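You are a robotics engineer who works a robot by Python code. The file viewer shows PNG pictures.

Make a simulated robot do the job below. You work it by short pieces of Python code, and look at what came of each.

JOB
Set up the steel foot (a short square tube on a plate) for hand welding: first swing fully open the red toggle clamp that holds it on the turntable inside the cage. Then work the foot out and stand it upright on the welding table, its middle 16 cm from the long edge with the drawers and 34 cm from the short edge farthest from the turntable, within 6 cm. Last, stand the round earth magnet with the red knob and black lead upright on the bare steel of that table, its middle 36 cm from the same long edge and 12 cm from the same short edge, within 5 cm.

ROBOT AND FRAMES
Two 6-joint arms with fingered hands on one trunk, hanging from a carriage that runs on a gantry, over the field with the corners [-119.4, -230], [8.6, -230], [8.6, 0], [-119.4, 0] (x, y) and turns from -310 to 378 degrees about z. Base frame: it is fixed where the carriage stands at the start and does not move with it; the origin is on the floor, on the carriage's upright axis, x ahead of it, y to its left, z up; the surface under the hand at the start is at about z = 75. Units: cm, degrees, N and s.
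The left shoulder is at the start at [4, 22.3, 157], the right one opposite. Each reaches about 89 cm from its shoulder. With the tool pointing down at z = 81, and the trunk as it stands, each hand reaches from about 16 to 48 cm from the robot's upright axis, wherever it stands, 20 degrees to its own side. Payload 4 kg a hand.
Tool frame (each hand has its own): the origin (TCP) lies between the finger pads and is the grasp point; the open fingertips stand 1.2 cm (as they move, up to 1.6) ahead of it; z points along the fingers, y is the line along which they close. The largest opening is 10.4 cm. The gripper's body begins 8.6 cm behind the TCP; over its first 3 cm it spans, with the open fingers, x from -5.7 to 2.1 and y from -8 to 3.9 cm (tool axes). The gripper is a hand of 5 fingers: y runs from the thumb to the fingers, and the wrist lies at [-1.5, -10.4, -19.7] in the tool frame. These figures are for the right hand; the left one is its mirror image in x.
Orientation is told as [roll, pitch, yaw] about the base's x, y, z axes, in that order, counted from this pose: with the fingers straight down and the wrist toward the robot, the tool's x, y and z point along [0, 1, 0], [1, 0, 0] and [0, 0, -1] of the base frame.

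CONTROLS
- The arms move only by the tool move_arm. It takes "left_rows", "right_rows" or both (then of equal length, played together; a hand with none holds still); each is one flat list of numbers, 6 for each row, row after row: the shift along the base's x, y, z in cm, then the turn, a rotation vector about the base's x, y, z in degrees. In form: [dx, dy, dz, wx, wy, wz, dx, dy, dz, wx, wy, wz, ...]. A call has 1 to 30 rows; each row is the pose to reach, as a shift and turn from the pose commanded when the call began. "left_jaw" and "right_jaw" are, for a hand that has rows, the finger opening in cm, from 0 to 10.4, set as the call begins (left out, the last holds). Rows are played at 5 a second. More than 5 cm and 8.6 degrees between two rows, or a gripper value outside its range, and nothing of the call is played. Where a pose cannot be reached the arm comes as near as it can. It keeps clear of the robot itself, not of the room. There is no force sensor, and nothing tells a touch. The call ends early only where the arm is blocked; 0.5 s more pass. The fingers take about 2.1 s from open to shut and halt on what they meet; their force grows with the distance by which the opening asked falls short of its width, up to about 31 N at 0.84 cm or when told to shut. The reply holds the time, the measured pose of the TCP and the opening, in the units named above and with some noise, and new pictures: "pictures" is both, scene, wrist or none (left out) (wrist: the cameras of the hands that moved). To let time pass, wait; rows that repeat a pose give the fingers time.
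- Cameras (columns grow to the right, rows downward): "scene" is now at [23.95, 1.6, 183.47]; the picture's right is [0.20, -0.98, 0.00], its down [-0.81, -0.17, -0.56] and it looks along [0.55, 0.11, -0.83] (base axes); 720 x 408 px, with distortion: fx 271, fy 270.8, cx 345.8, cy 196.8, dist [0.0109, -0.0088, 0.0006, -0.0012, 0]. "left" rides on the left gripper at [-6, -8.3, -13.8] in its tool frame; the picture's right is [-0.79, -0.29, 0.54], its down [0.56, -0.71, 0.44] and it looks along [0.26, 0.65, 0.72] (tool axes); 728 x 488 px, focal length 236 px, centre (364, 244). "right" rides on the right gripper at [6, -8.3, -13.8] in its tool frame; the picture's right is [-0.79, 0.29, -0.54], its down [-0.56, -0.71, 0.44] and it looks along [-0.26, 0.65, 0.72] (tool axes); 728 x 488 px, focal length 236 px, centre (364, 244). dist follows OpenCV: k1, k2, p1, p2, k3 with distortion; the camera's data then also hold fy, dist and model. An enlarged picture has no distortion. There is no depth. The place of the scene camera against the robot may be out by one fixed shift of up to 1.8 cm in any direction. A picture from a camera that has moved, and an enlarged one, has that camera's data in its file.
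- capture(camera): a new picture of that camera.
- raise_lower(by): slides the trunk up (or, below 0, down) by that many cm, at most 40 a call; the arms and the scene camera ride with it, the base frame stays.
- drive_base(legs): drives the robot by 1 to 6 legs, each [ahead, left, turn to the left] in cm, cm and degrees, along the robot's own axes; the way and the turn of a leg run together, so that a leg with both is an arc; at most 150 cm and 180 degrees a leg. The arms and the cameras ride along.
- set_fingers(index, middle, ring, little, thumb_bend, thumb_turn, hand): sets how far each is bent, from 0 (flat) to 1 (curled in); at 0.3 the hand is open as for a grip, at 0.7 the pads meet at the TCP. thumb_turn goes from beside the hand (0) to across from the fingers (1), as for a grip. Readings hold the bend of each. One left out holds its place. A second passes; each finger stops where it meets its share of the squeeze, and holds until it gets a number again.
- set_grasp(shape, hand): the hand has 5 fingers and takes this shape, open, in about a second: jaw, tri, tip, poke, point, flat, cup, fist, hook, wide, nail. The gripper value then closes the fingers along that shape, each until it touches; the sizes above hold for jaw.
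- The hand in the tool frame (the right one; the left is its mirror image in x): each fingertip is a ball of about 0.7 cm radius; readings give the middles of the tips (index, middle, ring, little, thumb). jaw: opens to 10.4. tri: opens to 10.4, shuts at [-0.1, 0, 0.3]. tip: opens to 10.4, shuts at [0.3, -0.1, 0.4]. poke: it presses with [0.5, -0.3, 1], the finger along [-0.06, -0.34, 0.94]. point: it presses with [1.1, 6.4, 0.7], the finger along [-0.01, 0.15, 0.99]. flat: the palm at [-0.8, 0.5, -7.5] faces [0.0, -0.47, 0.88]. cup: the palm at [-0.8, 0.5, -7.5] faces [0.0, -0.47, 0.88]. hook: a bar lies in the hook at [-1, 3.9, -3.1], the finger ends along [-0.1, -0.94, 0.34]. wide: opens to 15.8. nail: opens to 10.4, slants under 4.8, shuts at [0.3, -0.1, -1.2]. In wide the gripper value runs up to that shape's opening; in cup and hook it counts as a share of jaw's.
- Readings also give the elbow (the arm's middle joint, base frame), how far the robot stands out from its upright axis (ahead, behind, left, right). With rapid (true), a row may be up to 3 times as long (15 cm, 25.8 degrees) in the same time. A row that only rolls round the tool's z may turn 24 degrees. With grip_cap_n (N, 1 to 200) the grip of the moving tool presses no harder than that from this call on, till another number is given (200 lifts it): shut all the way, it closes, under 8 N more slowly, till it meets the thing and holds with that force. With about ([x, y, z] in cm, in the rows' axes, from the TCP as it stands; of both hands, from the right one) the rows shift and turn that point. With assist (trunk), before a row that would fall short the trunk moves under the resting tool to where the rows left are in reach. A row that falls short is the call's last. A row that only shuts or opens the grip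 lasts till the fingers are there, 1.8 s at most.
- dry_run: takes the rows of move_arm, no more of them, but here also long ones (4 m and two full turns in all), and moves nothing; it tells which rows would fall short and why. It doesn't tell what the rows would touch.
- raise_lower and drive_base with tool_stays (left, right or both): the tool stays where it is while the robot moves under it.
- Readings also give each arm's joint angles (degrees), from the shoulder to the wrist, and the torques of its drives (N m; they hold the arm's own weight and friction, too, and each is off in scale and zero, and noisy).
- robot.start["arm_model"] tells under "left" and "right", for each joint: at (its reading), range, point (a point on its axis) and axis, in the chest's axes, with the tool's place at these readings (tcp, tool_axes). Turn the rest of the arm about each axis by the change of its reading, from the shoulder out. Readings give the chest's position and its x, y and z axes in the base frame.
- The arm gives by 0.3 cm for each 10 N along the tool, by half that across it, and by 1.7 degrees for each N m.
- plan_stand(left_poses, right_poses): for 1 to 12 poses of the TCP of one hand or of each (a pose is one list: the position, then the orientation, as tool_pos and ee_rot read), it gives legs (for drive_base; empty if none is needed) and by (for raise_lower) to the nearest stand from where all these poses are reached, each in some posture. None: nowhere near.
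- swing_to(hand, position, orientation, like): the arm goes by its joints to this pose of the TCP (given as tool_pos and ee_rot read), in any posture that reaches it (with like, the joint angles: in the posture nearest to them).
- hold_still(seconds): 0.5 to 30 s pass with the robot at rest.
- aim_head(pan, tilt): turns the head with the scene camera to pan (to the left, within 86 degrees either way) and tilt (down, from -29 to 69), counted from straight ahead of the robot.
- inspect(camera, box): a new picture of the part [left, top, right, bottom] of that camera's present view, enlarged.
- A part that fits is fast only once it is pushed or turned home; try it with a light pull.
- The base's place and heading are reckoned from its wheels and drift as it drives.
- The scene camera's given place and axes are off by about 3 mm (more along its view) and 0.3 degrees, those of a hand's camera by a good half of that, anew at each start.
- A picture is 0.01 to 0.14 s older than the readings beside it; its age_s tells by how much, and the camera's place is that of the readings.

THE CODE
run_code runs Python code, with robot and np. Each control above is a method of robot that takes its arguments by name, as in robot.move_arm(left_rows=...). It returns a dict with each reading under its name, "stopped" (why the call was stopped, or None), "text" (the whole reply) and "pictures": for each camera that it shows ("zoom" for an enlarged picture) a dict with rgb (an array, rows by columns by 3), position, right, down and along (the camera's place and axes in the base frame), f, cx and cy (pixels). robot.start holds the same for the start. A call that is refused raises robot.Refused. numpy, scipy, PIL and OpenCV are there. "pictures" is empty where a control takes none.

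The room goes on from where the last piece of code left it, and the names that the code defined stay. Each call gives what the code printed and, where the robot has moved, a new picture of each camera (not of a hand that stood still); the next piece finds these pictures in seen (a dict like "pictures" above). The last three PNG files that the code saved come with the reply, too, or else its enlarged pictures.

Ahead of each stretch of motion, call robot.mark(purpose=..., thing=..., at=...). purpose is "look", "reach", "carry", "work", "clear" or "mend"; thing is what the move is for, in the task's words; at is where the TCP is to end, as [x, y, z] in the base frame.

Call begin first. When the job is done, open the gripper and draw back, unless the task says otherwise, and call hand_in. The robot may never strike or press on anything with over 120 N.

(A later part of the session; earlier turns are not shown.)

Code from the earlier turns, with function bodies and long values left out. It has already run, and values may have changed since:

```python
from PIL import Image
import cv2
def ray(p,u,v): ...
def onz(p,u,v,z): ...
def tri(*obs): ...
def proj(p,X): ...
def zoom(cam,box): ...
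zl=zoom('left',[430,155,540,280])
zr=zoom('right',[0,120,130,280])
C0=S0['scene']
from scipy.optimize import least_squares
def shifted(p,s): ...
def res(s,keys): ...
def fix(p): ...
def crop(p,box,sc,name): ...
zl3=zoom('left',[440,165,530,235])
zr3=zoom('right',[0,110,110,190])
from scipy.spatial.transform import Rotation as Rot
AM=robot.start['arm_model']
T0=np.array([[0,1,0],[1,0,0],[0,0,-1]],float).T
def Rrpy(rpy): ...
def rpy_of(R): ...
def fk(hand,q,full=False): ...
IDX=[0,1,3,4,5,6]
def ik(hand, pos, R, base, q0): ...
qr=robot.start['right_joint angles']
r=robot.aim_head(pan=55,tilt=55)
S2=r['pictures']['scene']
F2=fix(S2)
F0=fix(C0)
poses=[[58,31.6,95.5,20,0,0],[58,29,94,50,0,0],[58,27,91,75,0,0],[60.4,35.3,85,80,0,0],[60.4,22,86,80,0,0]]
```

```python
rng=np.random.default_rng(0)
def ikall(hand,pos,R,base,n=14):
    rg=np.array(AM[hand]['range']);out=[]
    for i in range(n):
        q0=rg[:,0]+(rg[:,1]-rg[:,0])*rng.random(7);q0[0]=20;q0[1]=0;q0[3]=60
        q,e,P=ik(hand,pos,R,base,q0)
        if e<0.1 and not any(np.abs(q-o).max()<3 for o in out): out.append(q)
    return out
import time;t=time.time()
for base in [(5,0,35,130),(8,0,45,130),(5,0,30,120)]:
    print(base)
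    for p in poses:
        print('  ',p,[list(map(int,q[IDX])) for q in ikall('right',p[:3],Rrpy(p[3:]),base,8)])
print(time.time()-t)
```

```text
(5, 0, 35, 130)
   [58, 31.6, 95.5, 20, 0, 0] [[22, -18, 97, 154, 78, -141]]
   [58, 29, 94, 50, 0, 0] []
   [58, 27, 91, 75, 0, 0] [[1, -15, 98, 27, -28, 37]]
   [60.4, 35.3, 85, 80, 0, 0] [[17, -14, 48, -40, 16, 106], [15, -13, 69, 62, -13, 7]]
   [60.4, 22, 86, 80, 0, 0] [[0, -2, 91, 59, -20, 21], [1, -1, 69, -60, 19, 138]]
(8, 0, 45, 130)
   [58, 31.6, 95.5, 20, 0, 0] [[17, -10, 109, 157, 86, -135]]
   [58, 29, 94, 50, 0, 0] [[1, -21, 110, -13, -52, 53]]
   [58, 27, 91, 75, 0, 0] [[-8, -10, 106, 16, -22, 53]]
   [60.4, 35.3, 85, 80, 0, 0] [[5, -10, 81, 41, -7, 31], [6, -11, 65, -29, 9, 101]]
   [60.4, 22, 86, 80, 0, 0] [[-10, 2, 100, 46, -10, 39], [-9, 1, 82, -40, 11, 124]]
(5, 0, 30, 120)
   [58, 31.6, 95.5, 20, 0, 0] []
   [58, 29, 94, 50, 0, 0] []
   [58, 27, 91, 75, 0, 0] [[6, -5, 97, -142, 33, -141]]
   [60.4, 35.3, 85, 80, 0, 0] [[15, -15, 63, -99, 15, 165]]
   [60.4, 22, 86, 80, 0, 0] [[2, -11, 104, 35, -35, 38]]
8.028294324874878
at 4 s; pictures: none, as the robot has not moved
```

```python
from scipy.spatial.transform import Slerp
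def rod(a,th):
    K=np.array([[0,-a[2],a[1]],[a[2],0,-a[0]],[-a[1],a[0],0]]);return np.eye(3)+np.sin(th)*K+(1-np.cos(th))*K@K
MM={h:(np.array(AM[h]['axis'])[IDX]/np.linalg.norm(np.array(AM[h]['axis'])[IDX],axis=1)[:,None],np.array(AM[h]['point'])[IDX],np.array(AM[h]['at'])[IDX],np.array(AM[h]['range'])[IDX],np.array(AM[h]['tcp']),np.array(AM[h]['tool_axes']).T) for h in AM}
def fkj(hand,x):
    A,Pp,at,rg,tcp,TA=MM[hand];R=np.eye(3);t=np.zeros(3);ax=[];ps=[]
    for i in range(6):
        ax.append(R@A[i]);ps.append(R@Pp[i]+t)
        Ri=rod(A[i],np.radians(x[i]-at[i]));t=R@(Pp[i]-Ri@Pp[i])+t;R=R@Ri
    p=R@tcp+t;ax=np.array(ax);ps=np.array(ps)
    J=np.vstack([np.cross(ax,p-ps).T,20*ax.T])
    return p,R@TA,J,ps
def ikf(hand,pos,R,base,x,it=25):
    Rb=rod([0,0,1],np.radians(base[2]));c=np.array([base[0],base[1],base[3]])
    pl=Rb.T@(np.array(pos)-c);Rl=Rb.T@R;rg=MM[hand][3];x=np.array(x,float)
    for k in range(it):
        p,TR,J,ps=fkj(hand,x);D=Rl@TR.T
        w=np.array([D[2,1]-D[1,2],D[0,2]-D[2,0],D[1,0]-D[0,1]])/2
        e=np.r_[pl-p,20*w]
        if np.linalg.norm(e)<0.02:break
        dx=np.degrees(J.T@np.linalg.solve(J@J.T+0.3*np.eye(6),e));dx*=min(1,10/np.abs(dx).max())
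        x=np.clip(x+dx,rg[:,0],rg[:,1])
    return x,np.linalg.norm(e),np.linalg.svd(J,compute_uv=False)[-1],ps@Rb.T+c
def interp(ps,step=2,astep=4):
    out=[]
    for a,b in zip(ps[:-1],ps[1:]):
        Ra,Rb_=Rrpy(a[3:6]),Rrpy(b[3:6]);rv=Rot.from_matrix(Rb_@Ra.T).as_rotvec()
        n=int(max(1,np.ceil(np.linalg.norm(np.subtract(b[:3],a[:3]))/step),np.ceil(np.degrees(np.linalg.norm(rv))/astep)))
        for i in range(1,n+1):
            out.append((np.array(a[:3])+np.subtract(b[:3],a[:3])*i/n,Rot.from_rotvec(rv*i/n).as_matrix()@Ra,i==n))
    return out
def simpath(hand,ps,base,x,verbose=False):
    E=0;S=99;D=0;rg=MM[hand][3];M=999
    for pos,R,key in interp(ps):
        xn,e,s,P=ikf(hand,pos,R,base,x);E=max(E,e);S=min(S,s);D=max(D,np.abs(xn-x).max());x=xn
        M=min(M,np.min(np.r_[x-rg[:,0],rg[:,1]-x]))
        if verbose and key:print(pos.round(1),rpy_of(R).round(),x.round(),round(e,2),round(s,2),'elbow',P[2].round(),'wr',P[4].round())
        if E>1.5 and not verbose:break
    return round(E,2),round(S,2),round(D,1),round(M,1),x
def simbase(hand,pos,R,b0,b1,x):
    E=0
    for s in np.linspace(0,1,15):
        x,e,_,_=ikf(hand,pos,R,np.array(b0)*(1-s)+np.array(b1)*s,x);E=max(E,e)
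    return x,E
x0=np.array(qr)[IDX]
st=[59.6,8.15,98,0,0,0]
t=time.time()
for rf in (55,70):
  path=[st,[58,24,101,25,0,0],[58,31.6,95,25,0,0],[58,27,91,rf,0,0],[59,20,90,rf,0,0],[60.4,24,86,rf,0,0],[60.4,35.3,83.5,rf,0,0],[60.4,22,86,rf,0,0]]
  for bx in (2,8):
    for h in (25,35,45):
        for cz in (147,141,135,129):
            x,E=simbase('right',st[:3],Rrpy(st[3:]),(0,0,0,157),(bx,0,h,cz),x0)
            o=simpath('right',path,(bx,0,h,cz),x)
            if o[0]<0.5: print(rf,bx,h,cz,round(E,2),o[:4])
print(time.time()-t)
```

```text
8.717695951461792
at 4 s; pictures: none, as the robot has not moved
```

```python
rf=60
path=[st,[58,24,101,25,0,0],[58,31.6,95,25,0,0],[58,27,91,rf,0,0],[59,20,90,rf,0,0],[60.4,24,86,rf,0,0],[60.4,35.3,83.5,rf,0,0],[60.4,22,86,rf,0,0]]
for b in [(5,0,30,141),(8,0,35,141),(5,0,25,135)]:
    x,E=simbase('right',st[:3],Rrpy(st[3:]),(0,0,0,157),b,x0);print(b,x.round(),E)
    print(simpath('right',path,b,x,True))
```

```text
(5, 0, 30, 141) [170. -23.   2.  42.  73. 172.] 140.42167724547795
[ 58.  24. 101.] [25.  0.  0.] [170. -23.   2. 152.  62. 172.] 107.11 2.11 elbow [ 15.  -4. 173.] wr [ 15.  15. 198.]
[58.  31.6 95. ] [25.  0.  0.] [170. -23.   2. 151.  70. 172.] 110.96 2.13 elbow [ 15.  -4. 173.] wr [ 15.  15. 198.]
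[58. 27. 91.] [60.  0.  0.] [170. -23.   2.  39.  86. 172.] 132.61 2.43 elbow [ 15.  -4. 173.] wr [ 21.   8. 202.]
[59. 20. 90.] [60.  0.  0.] [170. -23.   2. 151.  54. 172.] 120.42 2.19 elbow [ 15.  -4. 173.] wr [ 15.  15. 198.]
[60.4 24.  86. ] [60.  0.  0.] [170. -23.   2. 114.  20. 172.] 136.97 2.1 elbow [ 15.  -4. 173.] wr [ 18.  15. 198.]
[60.4 35.3 83.5] [60.  0.  0.] [170. -23.   2.  47. 102. 172.] 137.05 2.6 elbow [ 15.  -4. 173.] wr [ 21.   8. 202.]
[60.4 22.  86. ] [60.  0.  0.] [170. -23.   2.  76.  23. 172.] 140.78 2.08 elbow [ 15.  -4. 173.] wr [ 21.  12. 200.]
(np.float64(146.75), np.float64(1.99), np.float64(114.5), np.float64(0.0), array([170.        , -23.        ,   2.        ,  76.39637578,
        22.54847213, 172.        ]))
(8, 0, 35, 141) [170. -23.   2.  43.  75. 172.] 140.40185891005194
[ 58.  24. 101.] [25.  0.  0.] [170. -23.   2. 152.  60. 172.] 107.47 2.13 elbow [ 18.  -4. 173.] wr [ 16.  16. 198.]
[58.  31.6 95. ] [25.  0.  0.] [170. -23.   2. 151.  68. 172.] 111.37 2.13 elbow [ 18.  -4. 173.] wr [ 16.  16. 198.]
[58. 27. 91.] [60.  0.  0.] [170. -23.   2.  42.  92. 172.] 128.95 2.48 elbow [ 18.  -4. 173.] wr [ 23.   9. 202.]
[59. 20. 90.] [60.  0.  0.] [170. -23.   2. 150.  47. 172.] 122.59 2.25 elbow [ 18.  -4. 173.] wr [ 16.  16. 198.]
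[60.4 24.  86. ] [60.  0.  0.] [170. -23.   2. 100.  20. 172.] 137.98 2.0 elbow [ 18.  -4. 173.] wr [ 21.  15. 199.]
[60.4 35.3 83.5] [60.  0.  0.] [170. -23.   2.  54. 111. 172.] 131.65 2.75 elbow [ 18.  -4. 173.] wr [ 23.  10. 201.]
[60.4 22.  86. ] [60.  0.  0.] [170. -23.   2.  57.  30. 172.] 142.15 2.47 elbow [ 18.  -4. 173.] wr [ 23.  12. 201.]
(np.float64(146.46), np.float64(2.0), np.float64(112.8), np.float64(0.0), array([170.        , -23.        ,   2.        ,  56.61229391,
        29.54326023, 172.        ]))
(5, 0, 25, 135) [170. -23.   2.  41.  73. 172.] 138.3711983413852
[ 58.  24. 101.] [25.  0.  0.] [170. -23.   2. 153.  67. 172.] 99.39 2.07 elbow [ 15.  -5. 167.] wr [ 16.  14. 192.]
[58.  31.6 95. ] [25.  0.  0.] [170. -23.   2. 149.  81. 172.] 102.55 2.17 elbow [ 15.  -5. 167.] wr [ 16.  14. 192.]
[58. 27. 91.] [60.  0.  0.] [170. -23.   2.  35.  60. 172.] 133.65 2.48 elbow [ 15.  -5. 167.] wr [ 21.   6. 196.]
[59. 20. 90.] [60.  0.  0.] [170. -23.   2. 147.  79. 172.] 106.82 2.22 elbow [ 15.  -5. 167.] wr [ 17.  14. 192.]
[60.4 24.  86. ] [60.  0.  0.] [170. -23.   2. 149.  38. 172.] 123.51 2.33 elbow [ 15.  -5. 167.] wr [ 16.  14. 192.]
[60.4 35.3 83.5] [60.  0.  0.] [170. -23.   2.  37.  63. 172.] 142.86 2.5 elbow [ 15.  -5. 167.] wr [ 21.   6. 196.]
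[60.4 22.  86. ] [60.  0.  0.] [170. -23.   2. 145.  30. 172.] 125.78 2.43 elbow [ 15.  -5. 167.] wr [ 16.  14. 192.]
(np.float64(142.86), np.float64(1.86), np.float64(118.5), np.float64(0.0), array([170.        , -23.        ,   2.        , 144.76718936,
        30.43054438, 172.        ]))
at 4 s; pictures: none, as the robot has not moved
```

```python
p,TR,J,ps=fkj('right',x0);print(p,TR,x0)
Jn=np.array([(fkj('right',x0+np.eye(6)[i]*0.01)[0]-p)/np.radians(0.01) for i in range(6)]).T
print(np.abs(Jn-J[:3]).max())
x=x0
for s in np.linspace(0,1,15):
    x,e,sv,_=ikf('right',st[:3],Rrpy(st[3:]),np.array((0,0,0,157))*(1-s)+np.array((5,0,30,141))*s,x);print(x.round(),e,sv)
```

```text
[ 59.61626595   8.11003887 -58.92456072] [[ 3.15056428e-04  9.99999758e-01  6.35877936e-04]
 [ 9.99999908e-01 -3.14861395e-04 -3.06783606e-04]
 [-3.06593316e-04  6.35974532e-04 -9.99999756e-01]] [  45.4  -22.    14.9  135.4   31.9 -136.7]
0.005141855580561128
[  44.  -22.   17.  136.   33. -138.] 0.03027209469116065 5.768148623853572e-15
[127. -23.   2.  39.  63.  15.] 111.82762013790399 2.772433113808358
[170. -23.   2. 122. 111. 150.] 116.75775271725537 2.8674569051299037
[170. -23.   2. 134.  19. 172.] 135.65701379263825 2.212708600982371
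[170. -23.   2.  50. 104. 172.] 130.21875815135004 2.6633092476550124
[170. -23.   2. 149.  77. 172.] 115.46872121592656 2.1817222022802425
[170. -23.   2.  52.  33. 172.] 140.42167724547795 2.5855846880416244
[170. -23.   2. 101. 115. 172.] 112.45693827073582 3.0362220897124157
[170. -23.   2. 149.  34. 172.] 125.98537890560256 2.364212973129446
[170. -23.   2.  44.  86. 172.] 129.41693268905027 2.534210788265516
[170. -23.   2. 142.  89. 172.] 106.79997432376251 2.3580361861470793
[170. -23.   2.  75.  23. 172.] 132.30655206245405 2.1073214181474147
[170. -23.   2.  87. 115. 172.] 108.04479124065082 3.054583134050337
[170. -23.   2. 150.  46. 172.] 117.65539513709267 2.2488195653033407
[170. -23.   2.  42.  73. 172.] 126.39582236400712 2.5456461678348665
at 4 s; pictures: none, as the robot has not moved
```

```python
def seed(pos,R,b,q=(20,-10,0,70,150,50,-130)):
    q,e,P=ik('right',pos,R,b,np.array(q,float));return q[IDX],e
t=time.time()
for rf in (55,70):
  path=[st,[58,24,101,25,0,0],[58,31.6,95,25,0,0],[58,27,91,rf,0,0],[59,20,90,rf,0,0],[60.4,24,86,rf,0,0],[60.4,35.3,83.5,rf,0,0],[60.4,22,86,rf,0,0]]
  for bx in (2,8):
    for h in (20,27,35,42):
        for cz in (147,141,135):
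            x,E=seed(st[:3],Rrpy(st[3:]),(bx,0,h,cz))
            o=simpath('right',path,(bx,0,h,cz),x)
            print(rf,bx,h,cz,round(E,2),[float(a) for a in o[:4]])
print(time.time()-t)
```

```text
55 2 20 147 0.0 [1.54, 8.97, 2.3, 0.0]
55 2 20 141 0.0 [2.02, 7.31, 6.2, 0.0]
55 2 20 135 0.0 [2.3, 9.12, 3.9, 0.0]
55 2 27 147 0.0 [1.69, 9.78, 1.9, 0.0]
55 2 27 141 0.0 [1.57, 9.6, 1.9, 0.0]
55 2 27 135 0.0 [1.78, 8.71, 2.2, 0.0]
55 2 35 147 0.75 [2.47, 9.83, 1.3, 0.0]
55 2 35 141 1.04 [3.37, 9.05, 1.9, 0.0]
55 2 35 135 1.22 [4.08, 7.99, 3.4, 0.0]
55 2 42 147 1.83 [5.52, 9.42, 3.8, 0.0]
55 2 42 141 2.32 [7.29, 8.33, 6.0, 0.0]
55 2 42 135 2.68 [9.03, 7.12, 8.3, 0.0]
55 8 20 147 0.0 [2.08, 9.03, 2.2, 0.0]
55 8 20 141 0.0 [2.57, 8.63, 1.7, 0.0]
55 8 20 135 0.0 [2.05, 7.47, 1.6, 0.0]
55 8 27 147 0.0 [3.65, 6.08, 5.8, 0.0]
55 8 27 141 0.0 [1.57, 8.37, 4.6, 0.0]
55 8 27 135 0.0 [2.25, 7.16, 3.4, 0.0]
55 8 35 147 0.0 [1.76, 9.07, 2.4, 0.0]
55 8 35 141 0.0 [1.51, 7.92, 2.5, 0.0]
55 8 35 135 0.03 [3.83, 6.65, 4.8, 0.0]
55 8 42 147 0.68 [2.25, 8.66, 1.3, 0.0]
55 8 42 141 1.09 [3.69, 7.35, 3.0, 0.0]
55 8 42 135 1.38 [5.11, 6.04, 5.6, 0.0]
70 2 20 147 0.0 [1.54, 8.97, 2.3, 0.0]
70 2 20 141 0.0 [1.74, 7.35, 6.2, 0.0]
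70 2 20 135 0.0 [2.3, 9.12, 3.9, 0.0]
70 2 27 147 0.0 [1.69, 9.78, 1.9, 0.0]
70 2 27 141 0.0 [1.57, 9.6, 1.9, 0.0]
70 2 27 135 0.0 [1.78, 8.71, 2.2, 0.0]
70 2 35 147 0.75 [2.47, 9.83, 1.3, 0.0]
70 2 35 141 1.04 [3.37, 9.05, 1.9, 0.0]
70 2 35 135 1.22 [4.08, 7.99, 3.4, 0.0]
70 2 42 147 1.83 [5.52, 9.42, 3.8, 0.0]
70 2 42 141 2.32 [7.29, 8.33, 6.0, 0.0]
70 2 42 135 2.68 [9.03, 7.12, 8.3, 0.0]
70 8 20 147 0.0 [2.08, 9.03, 2.2, 0.0]
70 8 20 141 0.0 [2.57, 8.63, 1.7, 0.0]
70 8 20 135 0.0 [2.05, 7.47, 1.6, 0.0]
70 8 27 147 0.0 [3.21, 6.16, 5.8, 0.0]
70 8 27 141 0.0 [1.57, 8.37, 4.6, 0.0]
70 8 27 135 0.0 [2.25, 7.16, 3.4, 0.0]
70 8 35 147 0.0 [1.76, 9.07, 2.4, 0.0]
70 8 35 141 0.0 [1.51, 7.92, 2.5, 0.0]
70 8 35 135 0.03 [3.42, 6.65, 4.5, 0.0]
70 8 42 147 0.68 [2.25, 8.66, 1.3, 0.0]
70 8 42 141 1.09 [3.69, 7.35, 3.0, 0.0]
70 8 42 135 1.38 [5.11, 6.04, 5.6, 0.0]
5.940262079238892
at 4 s; pictures: none, as the robot has not moved
```

```python
for rf in (60,70,80):
  path=[[58,20,98,rf,0,0],[58,31.4,94.5,rf,0,0],[58,27,90,rf,0,0],[59,20,90,rf,0,0],[60.4,24,85,rf,0,0],[60.4,35.3,83.5,rf,0,0],[60.4,22,86,rf,0,0]]
  for bx in (2,8):
    for h in (22,30,38,46):
        for cz in (145,139,133,125):
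            b=(bx,0,h,cz)
            for sd in [(10,-10,0,70,100,-25,-20),(0,-10,0,100,10,-35,45)]:
                x,E=seed(path[0][:3],Rrpy(path[0][3:]),b,sd)
                if E>0.1: continue
                o=simpath('right',path,b,x)
                if o[0]<0.3: print(rf,b,x.round(),[float(a) for a in o[:4]]);break
```

```text
60 (2, 0, 38, 139) [ -2.  -4. 104.  14. -38.  52.] [0.01, 0.99, 8.0, 8.0]
60 (2, 0, 38, 133) [  0.  -5. 113.  11. -48.  55.] [0.0, 2.37, 6.3, 5.7]
60 (2, 0, 38, 125) [  6.  -6. 122.   8. -63.  58.] [0.0, 5.3, 4.8, 2.4]
60 (2, 0, 46, 133) [ -7.   7. 117.   7. -44.  71.] [0.01, 2.21, 5.6, 14.1]
60 (2, 0, 46, 125) [ -2.   9. 128.   7. -59.  74.] [0.0, 5.5, 4.6, 12.2]
60 (8, 0, 46, 145) [-15.  -3. 104.   6. -23.  61.] [0.13, 0.0, 42.3, 10.2]
60 (8, 0, 46, 133) [-13.  -5. 124.   3. -45.  63.] [0.01, 1.99, 6.5, 4.7]
60 (8, 0, 46, 125) [ -7.  -6. 135.   1. -62.  63.] [0.0, 5.5, 4.2, 0.3]
70 (2, 0, 30, 133) [  3. -11. 106.  25. -43.  42.] [0.01, 1.67, 8.5, 1.2]
70 (2, 0, 38, 133) [ -2.  -2. 111.  21. -37.  56.] [0.0, 1.94, 5.0, 8.2]
70 (2, 0, 38, 125) [  2.  -3. 121.  16. -51.  62.] [0.0, 4.11, 4.6, 4.9]
70 (2, 0, 46, 139) [-10.   7. 105.  16. -21.  68.] [0.02, 0.51, 33.9, 17.2]
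70 (2, 0, 46, 133) [-10.   8. 114.  12. -30.  74.] [0.0, 1.59, 4.7, 16.0]
70 (2, 0, 46, 125) [ -6.  11. 125.  10. -44.  80.] [0.0, 3.88, 4.5, 14.3]
70 (8, 0, 38, 139) [-11.  -8. 110.  25. -29.  43.] [0.01, 0.64, 21.3, 3.8]
70 (8, 0, 38, 133) [-10. -11. 119.  18. -39.  49.] [0.04, 2.24, 4.7, 0.0]
70 (8, 0, 46, 139) [-17.  -1. 112.  14. -22.  62.] [0.02, 0.62, 12.3, 9.9]
70 (8, 0, 46, 133) [-16.  -2. 122.  10. -32.  66.] [0.01, 1.13, 5.3, 7.2]
70 (8, 0, 46, 125) [-12.  -3. 133.   7. -48.  69.] [0.0, 4.04, 4.2, 3.1]
80 (2, 0, 38, 133) [ -4.   1. 109.  34. -27.  52.] [0.01, 1.21, 16.0, 10.9]
80 (2, 0, 38, 125) [ -1.  -1. 119.  24. -38.  62.] [0.0, 2.77, 4.1, 7.2]
80 (2, 0, 46, 133) [-11.   9. 111.  20. -18.  73.] [0.02, 0.64, 18.0, 17.7]
80 (2, 0, 46, 125) [ -9.  11. 122.  12. -30.  84.] [0.0, 2.44, 4.6, 15.9]
80 (8, 0, 38, 133) [-12.  -8. 116.  32. -29.  45.] [0.01, 1.11, 11.1, 3.5]
80 (8, 0, 46, 139) [-17.   1. 109.  33. -12.  52.] [0.02, 0.38, 39.3, 0.5]
80 (8, 0, 46, 133) [-18.   0. 118.  20. -20.  64.] [0.02, 0.6, 11.4, 9.8]
80 (8, 0, 46, 125) [-15.  -1. 130.  12. -33.  72.] [0.0, 2.71, 4.2, 5.7]
at 4 s; pictures: none, as the robot has not moved
```

```python
B=(2,0,44,127)
rf=65
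path=[[57,18,91,rf,0,0],[58,31.4,94.5,rf,0,0],[58,27,90,rf,0,0],[59,20,90,rf,0,0],[60.4,24,85,rf,0,0],[60.4,35.3,83.5,rf,0,0],[60.4,22,86,rf,0,0]]
x1,E=seed(path[0][:3],Rrpy(path[0][3:]),B,(0,0,0,110,10,-40,65));print(x1,E)
print(simpath('right',path,B,x1,True))
for s in np.linspace(0,1,11):
    p,TR,J,ps=fkj('right',x0*(1-s)+x1*s);c=np.array([0,0,157])
    print((p+c).round(),'cam',(p+c+TR@[6,-8.3,-13.8]).round(),'wr',(ps[4]+c).round(),'el',(ps[2]+c).round())
p,TR,J,ps=fkj('right',x1);print(p+c,rpy_of(TR))
```

```text
[-10.6   6.9 116.8  12.  -35.8  69.4] 0.0
[58.  31.4 94.5] [65.  0.  0.] [  8. -12. 104.   1. -42.  62.] 0.0 8.36 elbow [21. -3. 94.] wr [ 48.  13. 101.]
[58. 27. 90.] [65.  0.  0.] [  1.  -6. 104.   7. -36.  62.] 0.0 7.74 elbow [21. -8. 93.] wr [48.  8. 97.]
[59. 20. 90.] [65.  0.  0.] [ -6.   6. 111.  13. -35.  67.] 0.0 7.84 elbow [ 23. -16.  93.] wr [49.  1. 97.]
[60.4 24.  85. ] [65.  0.  0.] [  0.   2.  97.  14. -27.  61.] 0.0 6.02 elbow [ 23. -12.  93.] wr [50.  5. 92.]
[60.4 35.3 83.5] [65.  0.  0.] [ 14.  -9.  76.   2. -20.  62.] 0.0 4.02 elbow [25. -2. 95.] wr [50. 17. 90.]
[60.4 22.  86. ] [65.  0.  0.] [ -2.   4. 101.  15. -29.  63.] 0.0 6.38 elbow [ 23. -14.  93.] wr [50.  3. 93.]
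(np.float64(0.0), np.float64(4.02), np.float64(4.6), np.float64(11.3), array([ -2.27676454,   4.27789475, 100.72126204,  15.08546123,
       -28.63761199,  63.00531106]))
[60.  8. 98.] cam [ 51.  14. 112.] wr [ 49.   7. 118.] el [ 29.  -9. 137.]
[65.  4. 99.] cam [ 55.  10. 111.] wr [ 50.   2. 116.] el [ 27. -11. 134.]
[ 68.  -0. 101.] cam [ 56.   5. 112.] wr [ 50.  -2. 114.] el [ 25. -13. 131.]
[ 70.  -4. 103.] cam [ 56.   0. 113.] wr [ 49.  -7. 113.] el [ 23. -14. 129.]
[ 70.  -8. 106.] cam [ 55.  -5. 114.] wr [ 48. -12. 112.] el [ 20. -16. 127.]
[ 68. -11. 109.] cam [ 53. -10. 116.] wr [ 47. -17. 113.] el [ 17. -18. 125.]
[ 66. -14. 111.] cam [ 50. -14. 118.] wr [ 45. -21. 114.] el [ 14. -20. 124.]
[ 62. -17. 113.] cam [ 47. -18. 121.] wr [ 42. -25. 117.] el [ 11. -21. 123.]
[ 59. -19. 115.] cam [ 45. -22. 124.] wr [ 39. -28. 120.] el [  7. -23. 123.]
[ 56. -22. 118.] cam [ 42. -24. 128.] wr [ 35. -30. 124.] el [  4. -25. 123.]
[ 52. -25. 121.] cam [ 39. -27. 132.] wr [ 32. -31. 128.] el [  1. -26. 123.]
[ 52.06290278 -25.22482877 121.03341105] [ 6.51125208e+01  5.60279975e-02 -4.40015244e+01]
at 4 s; pictures: none, as the robot has not moved
```

```python
def show(r):
    for k in ('stopped','time','right_tool_pos','right_ee_rot','right_opening','right_joint angles','right_joint torques','right_elbow','left_tool_pos','robot x, y, heading','chest position'):
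        print(k,r[k],end='; ')
    print()
robot.mark(purpose='reach',thing='red toggle clamp',at=[57,18,91])
r=robot.swing_to(hand='right',position=[52.1,-25.2,121],orientation=[65,0,-44],like=[-10.6,6.9,0,116.8,12,-35.8,69.4]);show(r)
if not r['stopped']:
    r=robot.drive_base(legs=[[1.8,-0.7,44]]);show(r)
```

```text
stopped None; time 8.2; right_tool_pos [52.01, -25.2, 121.06]; right_ee_rot [65.0, 0.0, -43.9]; right_opening 10.34; right_joint angles [-10.5, 6.8, 0.0, 116.7, 12.1, -36.0, 69.1]; right_joint torques [5.65, 5.2, 0.23, 9.63, -0.62, 1.31, -0.35]; right_elbow [0.64, -26.12, 123.1]; left_tool_pos [39.25, 48.28, 114.7]; robot x, y, heading [0.17, -0.19, 0.0]; chest position [-0.03, -0.08, 156.9]; 
stopped None; time 10.7; right_tool_pos [56.76, 18.4, 121.04]; right_ee_rot [64.9, 0.1, 0.4]; right_opening 10.34; right_joint angles [-10.5, 6.9, 0.0, 116.7, 12.2, -35.9, 69.0]; right_joint torques [5.54, 5.75, 0.22, 9.91, -0.67, 1.23, -0.32]; right_elbow [20.52, -18.45, 122.77]; left_tool_pos [-3.69, 62.05, 114.77]; robot x, y, heading [1.96, 0.21, 44.3]; chest position [1.83, -0.08, 156.95];
at 11 s; pictures: scene, right, left
```

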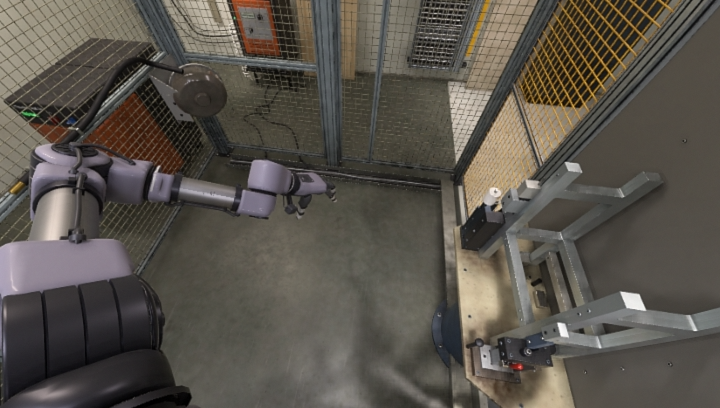

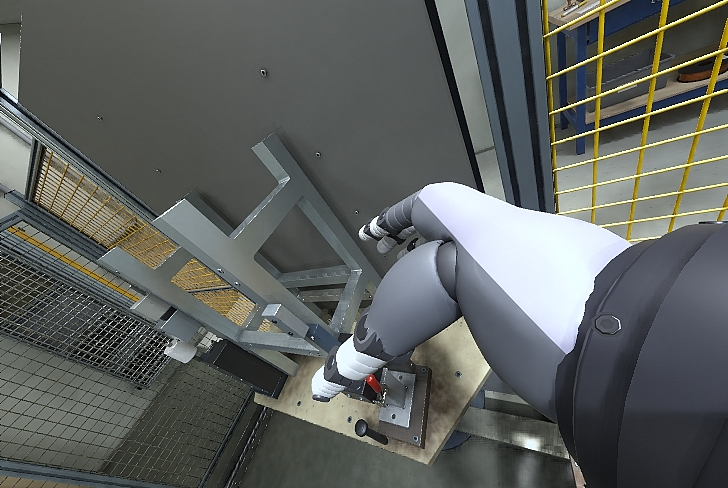

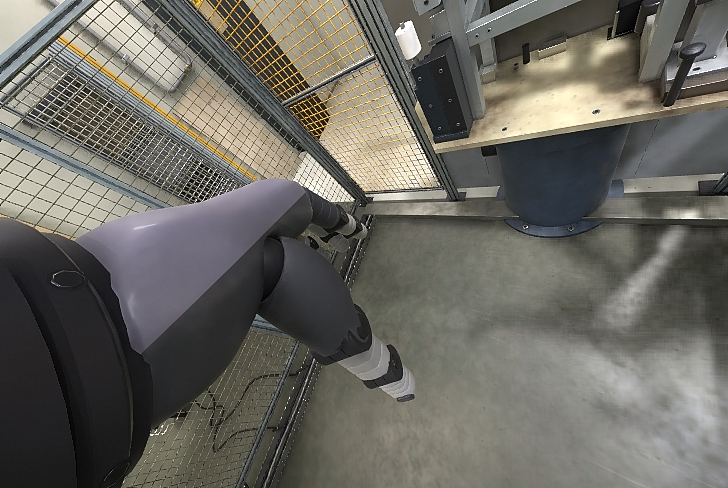

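```python
zl4=zoom('left',[628,0,728,120]); zr4=zoom('right',[330,345,450,455])
Image.fromarray(zl4['rgb']).save('a.png');Image.fromarray(zr4['rgb']).save('b.png')
r=robot.raise_lower(by=-30);show(r)
```

```text
stopped None; time 15.0; right_tool_pos [56.77, 18.21, 91.02]; right_ee_rot [65.0, 0.1, 0.5]; right_opening 10.34; right_joint angles [-10.5, 7.0, 0.0, 116.8, 12.2, -36.0, 69.1]; right_joint torques [5.2, 4.95, 0.28, 9.67, -0.69, 1.31, -0.35]; right_elbow [21.37, -18.41, 92.99]; left_tool_pos [-3.66, 61.94, 84.9]; robot x, y, heading [1.97, 0.21, 44.4]; chest position [1.89, 0.0, 126.94];
at 15 s; pictures: scene, right, left, a.png, b.png
```

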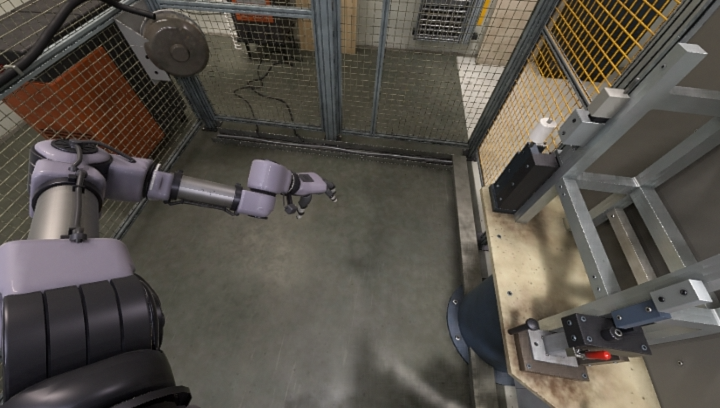

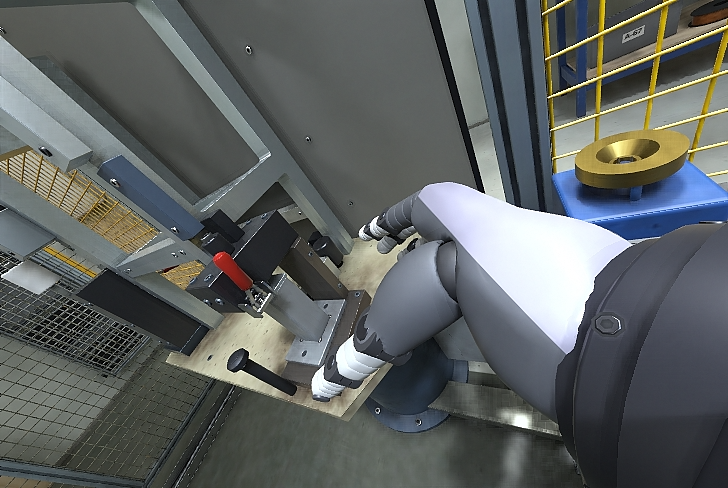

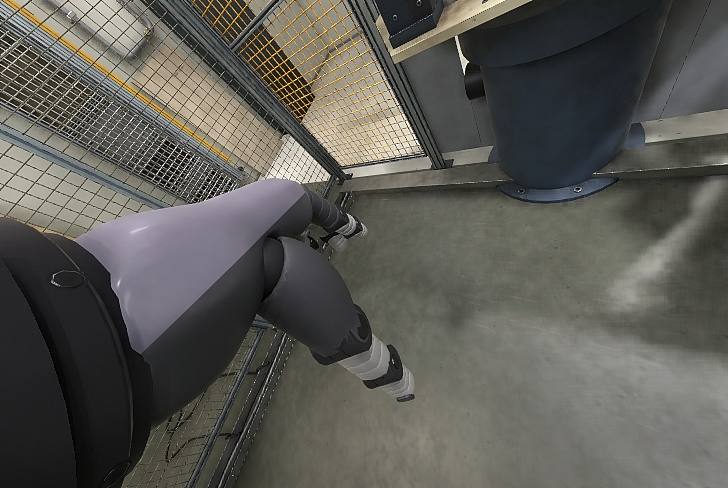

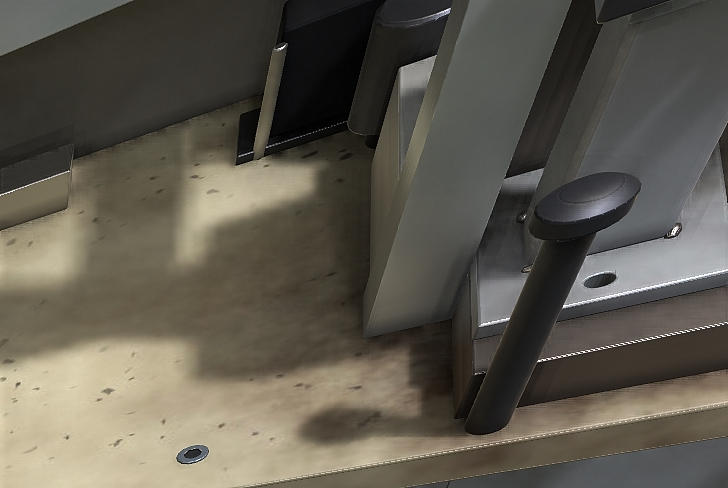

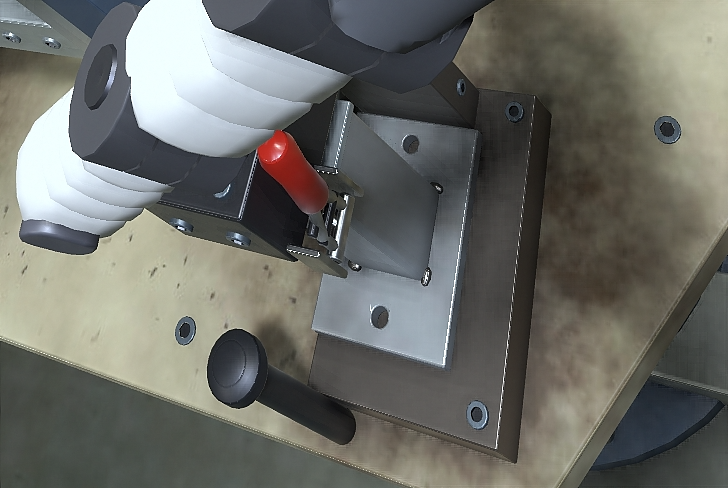

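```python
R1=seen['right']
zr5=zoom('right',[200,245,321,326]); zr6=zoom('right',[240,250,390,390]); zs6=zoom('scene',[510,300,630,390])
im=Image.fromarray(zr5['rgb']).crop((180,100,540,460)).resize((1080,1080),Image.LANCZOS).rotate(-40,Image.BICUBIC);im.save('a.png')
Image.fromarray(zr6['rgb']).save('b.png');Image.fromarray(zr5['rgb']).save('c.png')
```

```text
at 15 s; pictures: a.png, b.png, c.png
```

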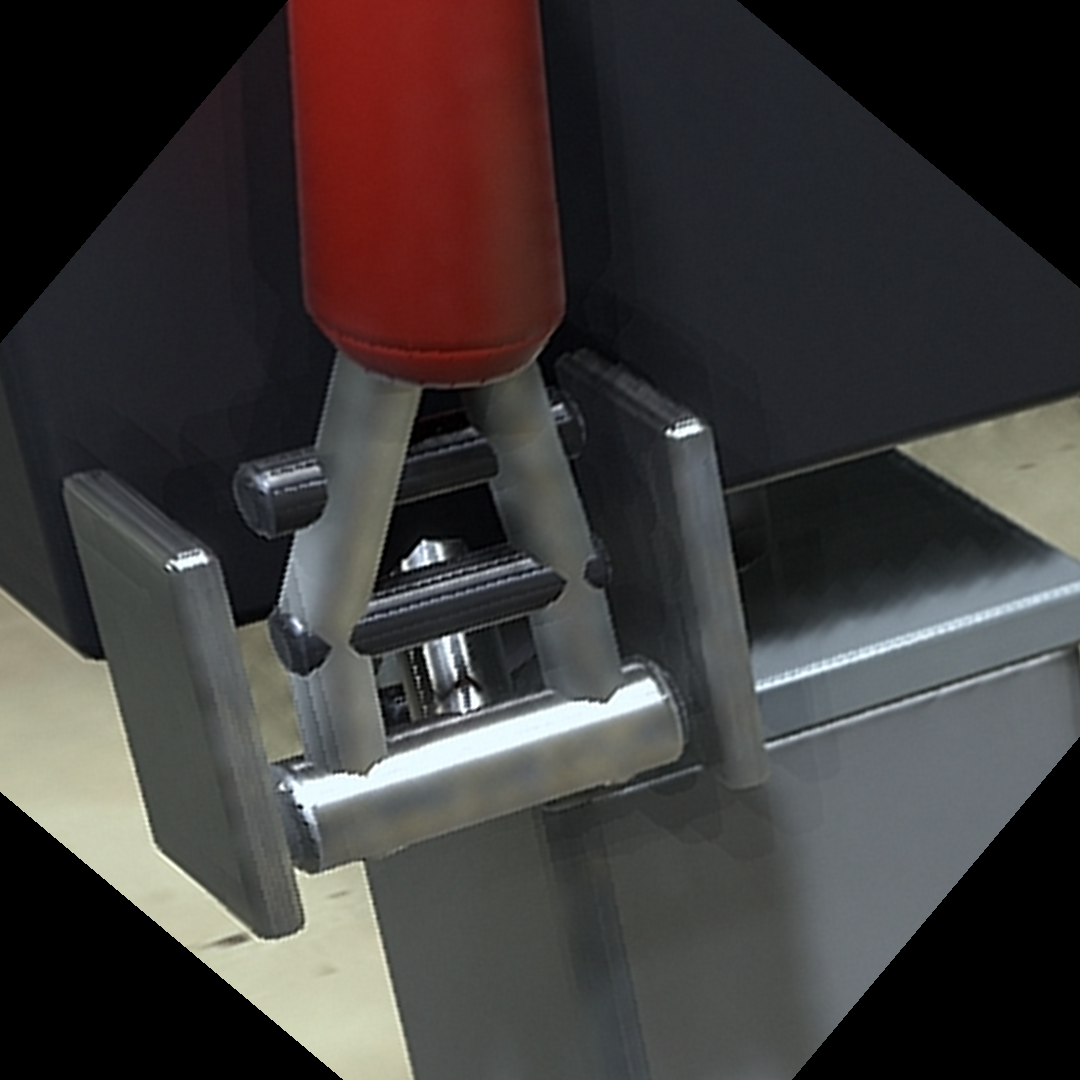

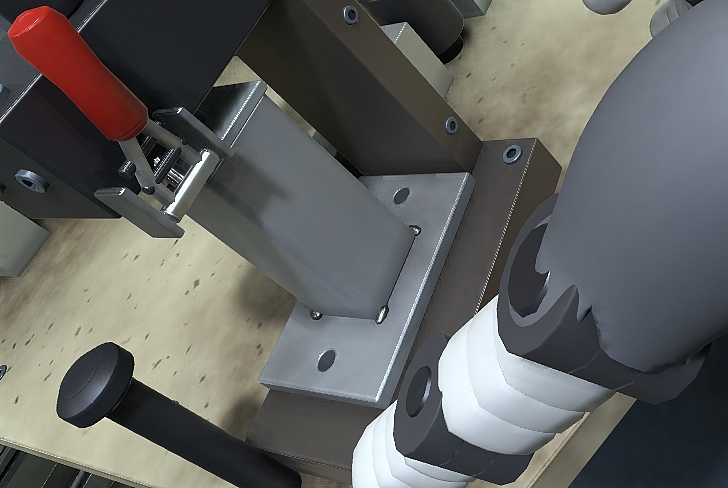

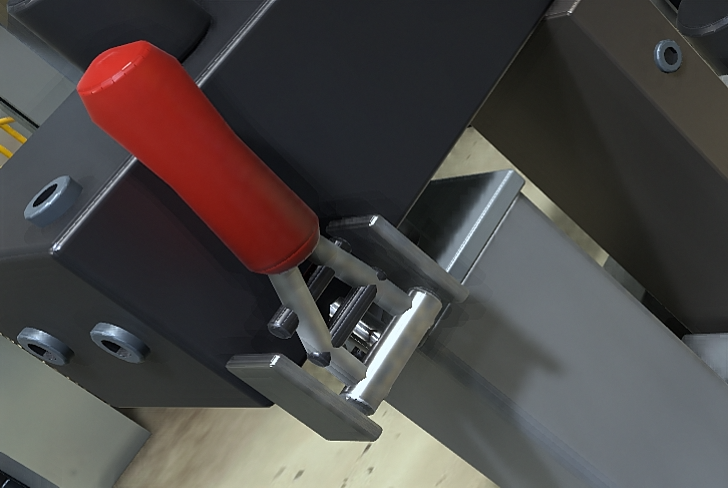

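```python
print('piv near',tri((zr5,359,403),(zr4,339,257)))
print('piv far',tri((zr5,427,298),(zr4,348,197)),tri((zr5,427,298),(zr3,85,372)))
print('h top',tri((zr5,110,70),(zr4,272,147),(zl3,301.5,68.5)),tri((zr5,110,70),(zr4,272,147)))
print('h bot',tri((zr5,285,243),(zr4,314,197)))
print('near plate TR',tri((zr5,275,360),(zl3,387.5,248.5)))
print('far plate TR',tri((zr5,374,219),(zr3,88,257)))
print('far plate BR',tri((zr5,463,299),(zr3,197,402)))
print('cap BR',tri((zr5,513,172),(zr3,365,200),(zr4,344,102)))
print('plate FR',tri((zr6,378,398),(zr4,443,366),(zl,421,333),(zr,113,447)))
print('plate FL',tri((zr6,260,381),(zr4,312,329),(zl4,478,325)))
print('plate BR',tri((zr6,470,174),(zr4,475,130),(zr,403,259)))
print('holeN',tri((zr6,326,360),(zr4,380,317),(zl,348,348),(zl4,600,280)))
print('holeF',tri((zr6,401,196),(zr4,410,144),(zr,279,220)))
print('tackFR',tri((zr6,382,314),(zr4,426,276),(zr,172,350),(zl4,674,230)))
print('tackFL',tri((zr6,316,315),(zr4,355,266),(zr,29,287)))
print('tackBR',tri((zr6,415,230),(zr4,437,188),(zr,285,277)))
print('base screwBR',tri((zr6,512,154),(zr4,514,111),(zr,472,268)))
print('block TFR',tri((zr5,53,251),(zl3,304,208.5),(zr4,241,218)))
print('block BFR',tri((zr5,273,406),(zl3,343.5,318.5)))
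print('stand bottom front',tri((zr6,470,172),(zr,400,252)))
```

```text
piv near (array([56.28, 31.9 , 89.5 ]), [0.11, 0.11])
piv far (array([58.46, 32.1 , 89.4 ]), [0.05, 0.05]) (array([58.35, 31.87, 89.53]), [0.04, 0.04])
h top (array([57.93, 31.62, 96.46]), [0.14, 0.02, 0.13]) (array([57.9 , 31.68, 96.37]), [0.07, 0.07])
h bot (array([57.55, 31.89, 92.34]), [0.04, 0.04])
near plate TR (array([55.96, 31.74, 91.4 ]), [0.11, 0.11])
far plate TR (array([58.73, 31.47, 91.46]), [0.1, 0.1])
far plate BR (array([58.7 , 31.44, 89.11]), [0.14, 0.14])
cap BR (array([62.36, 33.66, 88.42]), [0.08, 0.19, 0.12])
plate FR (array([55.4 , 32.05, 78.01]), [0.15, 0.02, 0.07, 0.17])
plate FL (array([55.34, 38.92, 78.01]), [0.07, 0.08, 0.03])
plate BR (array([65.2 , 32.05, 78.04]), [0.09, 0.11, 0.16])
holeN (array([56.52, 35.45, 78.18]), [0.13, 0.07, 0.18, 0.15])
holeF (array([63.96, 35.34, 78.33]), [0.11, 0.08, 0.1])
tackFR (array([58.5 , 33.44, 78.18]), [0.15, 0.08, 0.11, 0.07])
tackFL (array([58.16, 36.98, 78.47]), [0.09, 0.06, 0.06])
tackBR (array([62.17, 33.4 , 78.51]), [0.11, 0.07, 0.11])
base screwBR (array([66.45, 30.37, 77.72]), [0.13, 0.09, 0.1])
block TFR (array([55.85, 33.27, 94.78]), [0.14, 0.13, 0.06])
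block BFR (array([55.79, 33.29, 90.19]), [0.08, 0.08])
stand bottom front (array([65.33, 32.19, 78.  ]), [0.05, 0.05])
at 15 s; pictures: none, as the robot has not moved
```

```python
CMD={'p':np.array(r['right_tool_pos'],float),'R':Rrpy(r['right_ee_rot'])}
def sync(r):
    CMD['p']=np.array(r['right_tool_pos'],float);CMD['R']=Rrpy(r['right_ee_rot'])
def rows_for(ps,step=2.5,astep=6):
    cur=list(CMD['p'])+list(rpy_of(CMD['R']))
    L=interp([cur]+[list(p) for p in ps],step,astep);rows=[]
    for pos,R,k in L:
        rows+=list(pos-CMD['p'])+list(np.degrees(Rot.from_matrix(R@CMD['R'].T).as_rotvec()))
    return [round(float(a),3) for a in rows],L[-1]
def go(ps,step=2.5,astep=6,jaw=None,hold=0,**kw):
    rows,last=rows_for(ps,step,astep);rows+=rows[-6:]*hold
    if jaw is not None: kw['right_jaw']=jaw
    r=robot.move_arm(right_rows=rows,**kw)
    if r['stopped']: print('STOPPED',r['text']);sync(r)
    else: CMD['p'],CMD['R']=last[0],last[1]
    show(r);return r
def tips(r):
    R=Rrpy(r['right_ee_rot']);return (np.array(r['right_fingertips'])@R.T+r['right_tool_pos']).round(1)
robot.mark(purpose='reach',thing='red toggle clamp',at=[57.7,31.5,95.0])
r=robot.set_grasp(shape='tip',hand='right');print(r['right_fingertips'],r['right_bend'])
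r=go([[57.7,27,95.6,65,0,0]],step=1.5,jaw=5);print(r['right_fingertips']);print(tips(r))
zr7=zoom('right',[250,170,450,370])
```

```text
[[1.19, 5.71, 0.23], [-1.03, -0.44, -4.62], [-2.55, -0.71, -5.06], [-4.17, -0.97, -5.75], [0.01, -5.88, 0.22]] [0.32, 0.92, 0.92, 0.93, 0.3, 0.98]
stopped None; time 17.8; right_tool_pos [57.53, 27.06, 95.57]; right_ee_rot [64.9, -0.1, -0.1]; right_opening 5.03; right_joint angles [3.4, -6.9, 0.0, 112.3, 3.9, -46.2, 63.2]; right_joint torques [9.53, 1.37, 0.33, 9.61, -0.52, 1.12, -0.28]; right_elbow [20.85, -6.77, 93.07]; left_tool_pos [-3.67, 61.92, 84.86]; robot x, y, heading [1.97, 0.21, 44.4]; chest position [1.9, -0.02, 126.94]; 
[[0.83, 3.13, 0.38], [-1.03, -0.39, -4.74], [-2.57, -0.73, -5.56], [-4.16, -0.99, -6.21], [-0.01, -3.27, 0.27]]
[[60.7 27.8 96.2]
 [57.1 22.3 96.6]
 [56.8 20.9 95.6]
 [56.5 19.7 94.4]
 [54.3 27.3 95.4]]
at 18 s; pictures: scene, right, 035_zoom.png
```

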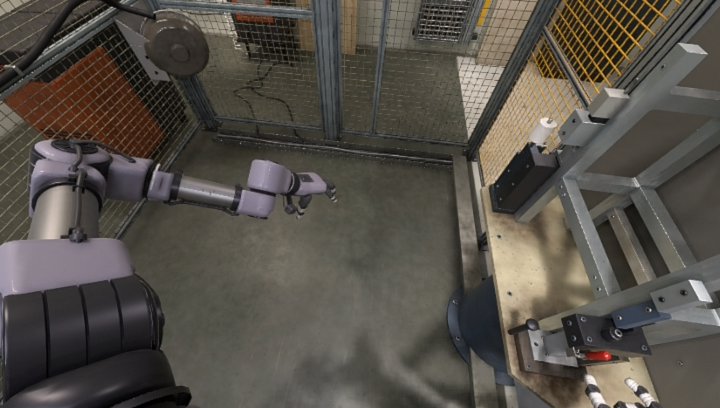

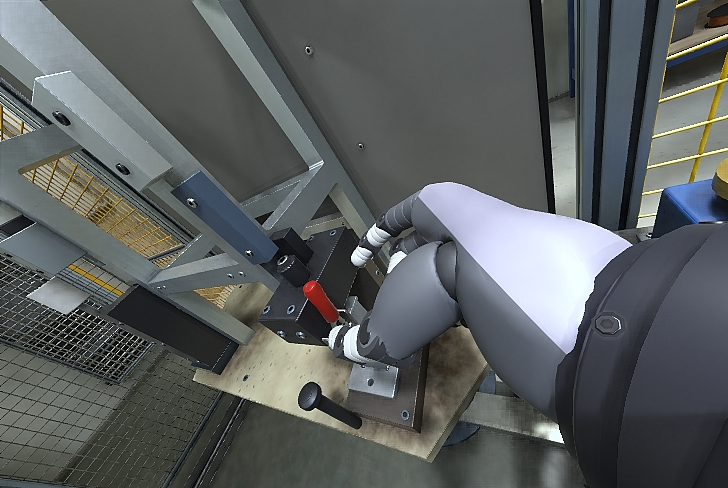

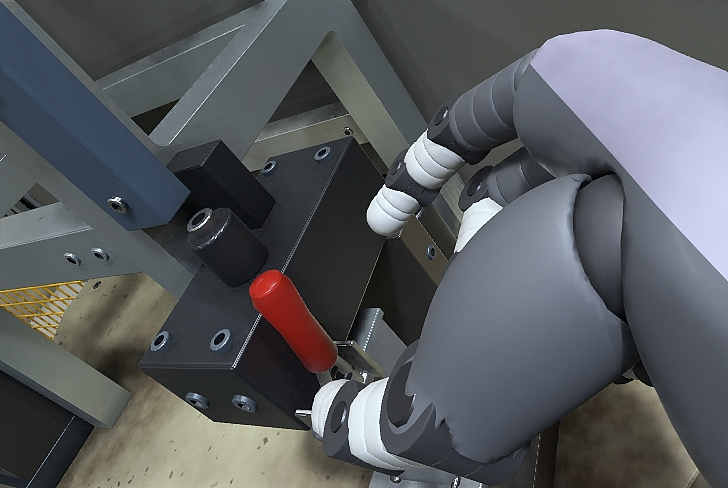

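```python
print(tri((zr7,265.5,284),(zr5,110,70),(zr4,272,147),(zl3,301.5,68.5)))
print(tri((zr7,232,367),(zr5,53,251),(zl3,304,208.5),(zr4,241,218)))
def draw(p,Xs,name,sc=1):
    im=p['rgb'].copy()
    if sc!=1: im=cv2.resize(im,None,fx=sc,fy=sc,interpolation=cv2.INTER_CUBIC)
    for X in Xs:
        u,v=proj(p,X)*sc;cv2.circle(im,(int(round(u)),int(round(v))),2,(0,255,0),-1)
    Image.fromarray(im).save(name)
ax=[[57.5,31.85,z] for z in np.arange(89.5,96.6,0.5)]
draw(zr7,ax,'a.png');draw(zr5,ax,'b.png');draw(zl3,ax,'c.png')
```

```text
(array([57.9 , 31.63, 96.45]), [0.08, 0.11, 0.04, 0.16])
(array([55.81, 33.28, 94.8 ]), [0.09, 0.12, 0.14, 0.09])
at 18 s; pictures: a.png, b.png, c.png
```

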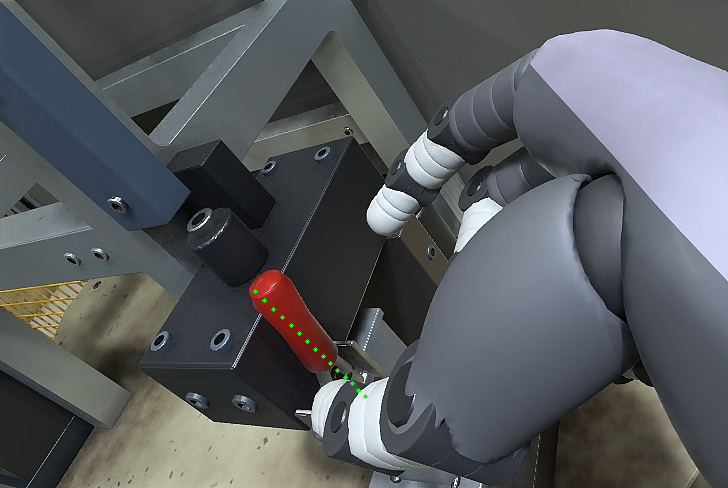

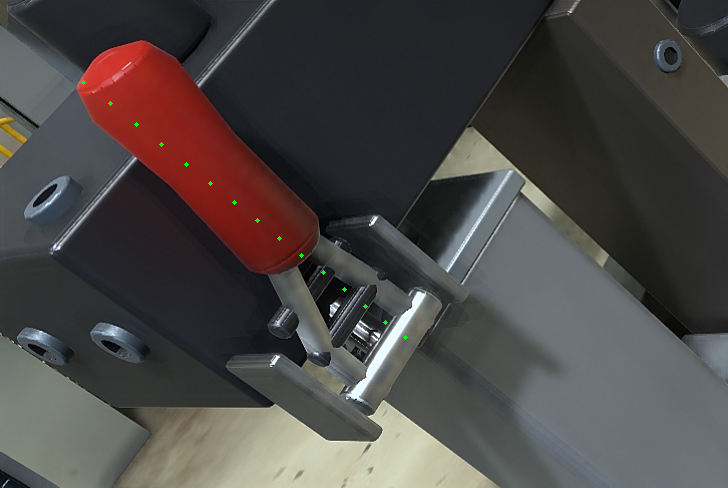

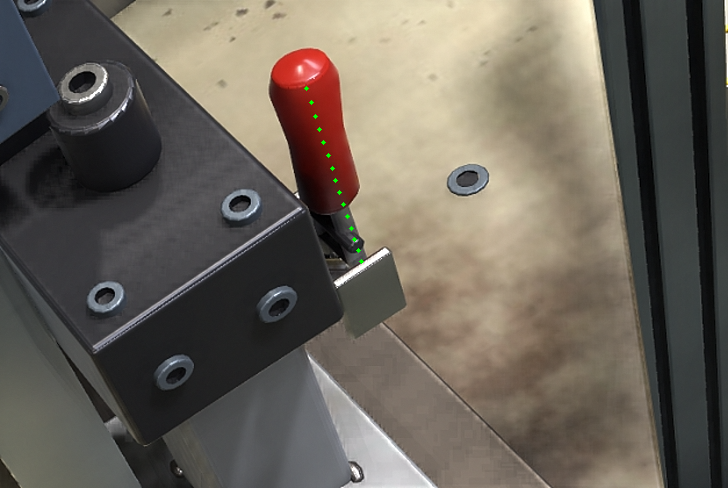

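```python
r=go([[57.95,31.5,95.05,65,0,0]],step=1.5,jaw=4)
r=go([[57.95,31.5,95.05,65,0,0]],jaw=0,grip_cap_n=22);print(r['right_fingertips']);print(tips(r))
zr8=zoom('right',[290,220,430,350])
```

```text
stopped None; time 19.2; right_tool_pos [57.82, 31.55, 94.99]; right_ee_rot [64.9, -0.1, -0.1]; right_opening 3.86; right_joint angles [8.5, -11.7, 0.0, 104.4, -0.1, -43.3, 62.0]; right_joint torques [11.07, 0.12, 0.26, 9.78, -0.5, 1.1, -0.25]; right_elbow [21.17, -2.47, 93.89]; left_tool_pos [-3.68, 61.89, 84.85]; robot x, y, heading [1.96, 0.21, 44.4]; chest position [1.9, -0.03, 126.94]; 
stopped None; time 21.1; right_tool_pos [57.78, 31.74, 94.99]; right_ee_rot [65.0, 0.2, -0.1]; right_opening 0.62; right_joint angles [8.6, -11.8, 0.0, 104.2, -0.2, -43.3, 62.2]; right_joint torques [11.58, 0.32, 0.27, 9.7, -1.05, 1.08, -0.35]; right_elbow [21.28, -2.58, 94.09]; left_tool_pos [-3.71, 61.97, 84.89]; robot x, y, heading [1.96, 0.21, 44.4]; chest position [1.89, 0.02, 126.94]; 
[[0.66, 0.84, 0.41], [-1.0, -0.42, -5.14], [-2.55, -0.64, -6.01], [-4.16, -0.98, -6.51], [-0.14, -1.15, 0.21]]
[[58.6 32.4 95.4]
 [57.4 26.7 96.3]
 [57.1 25.2 95.2]
 [56.8 24.1 94. ]
 [56.6 31.9 94.8]]
at 21 s; pictures: scene, right, 039_zoom.png
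```

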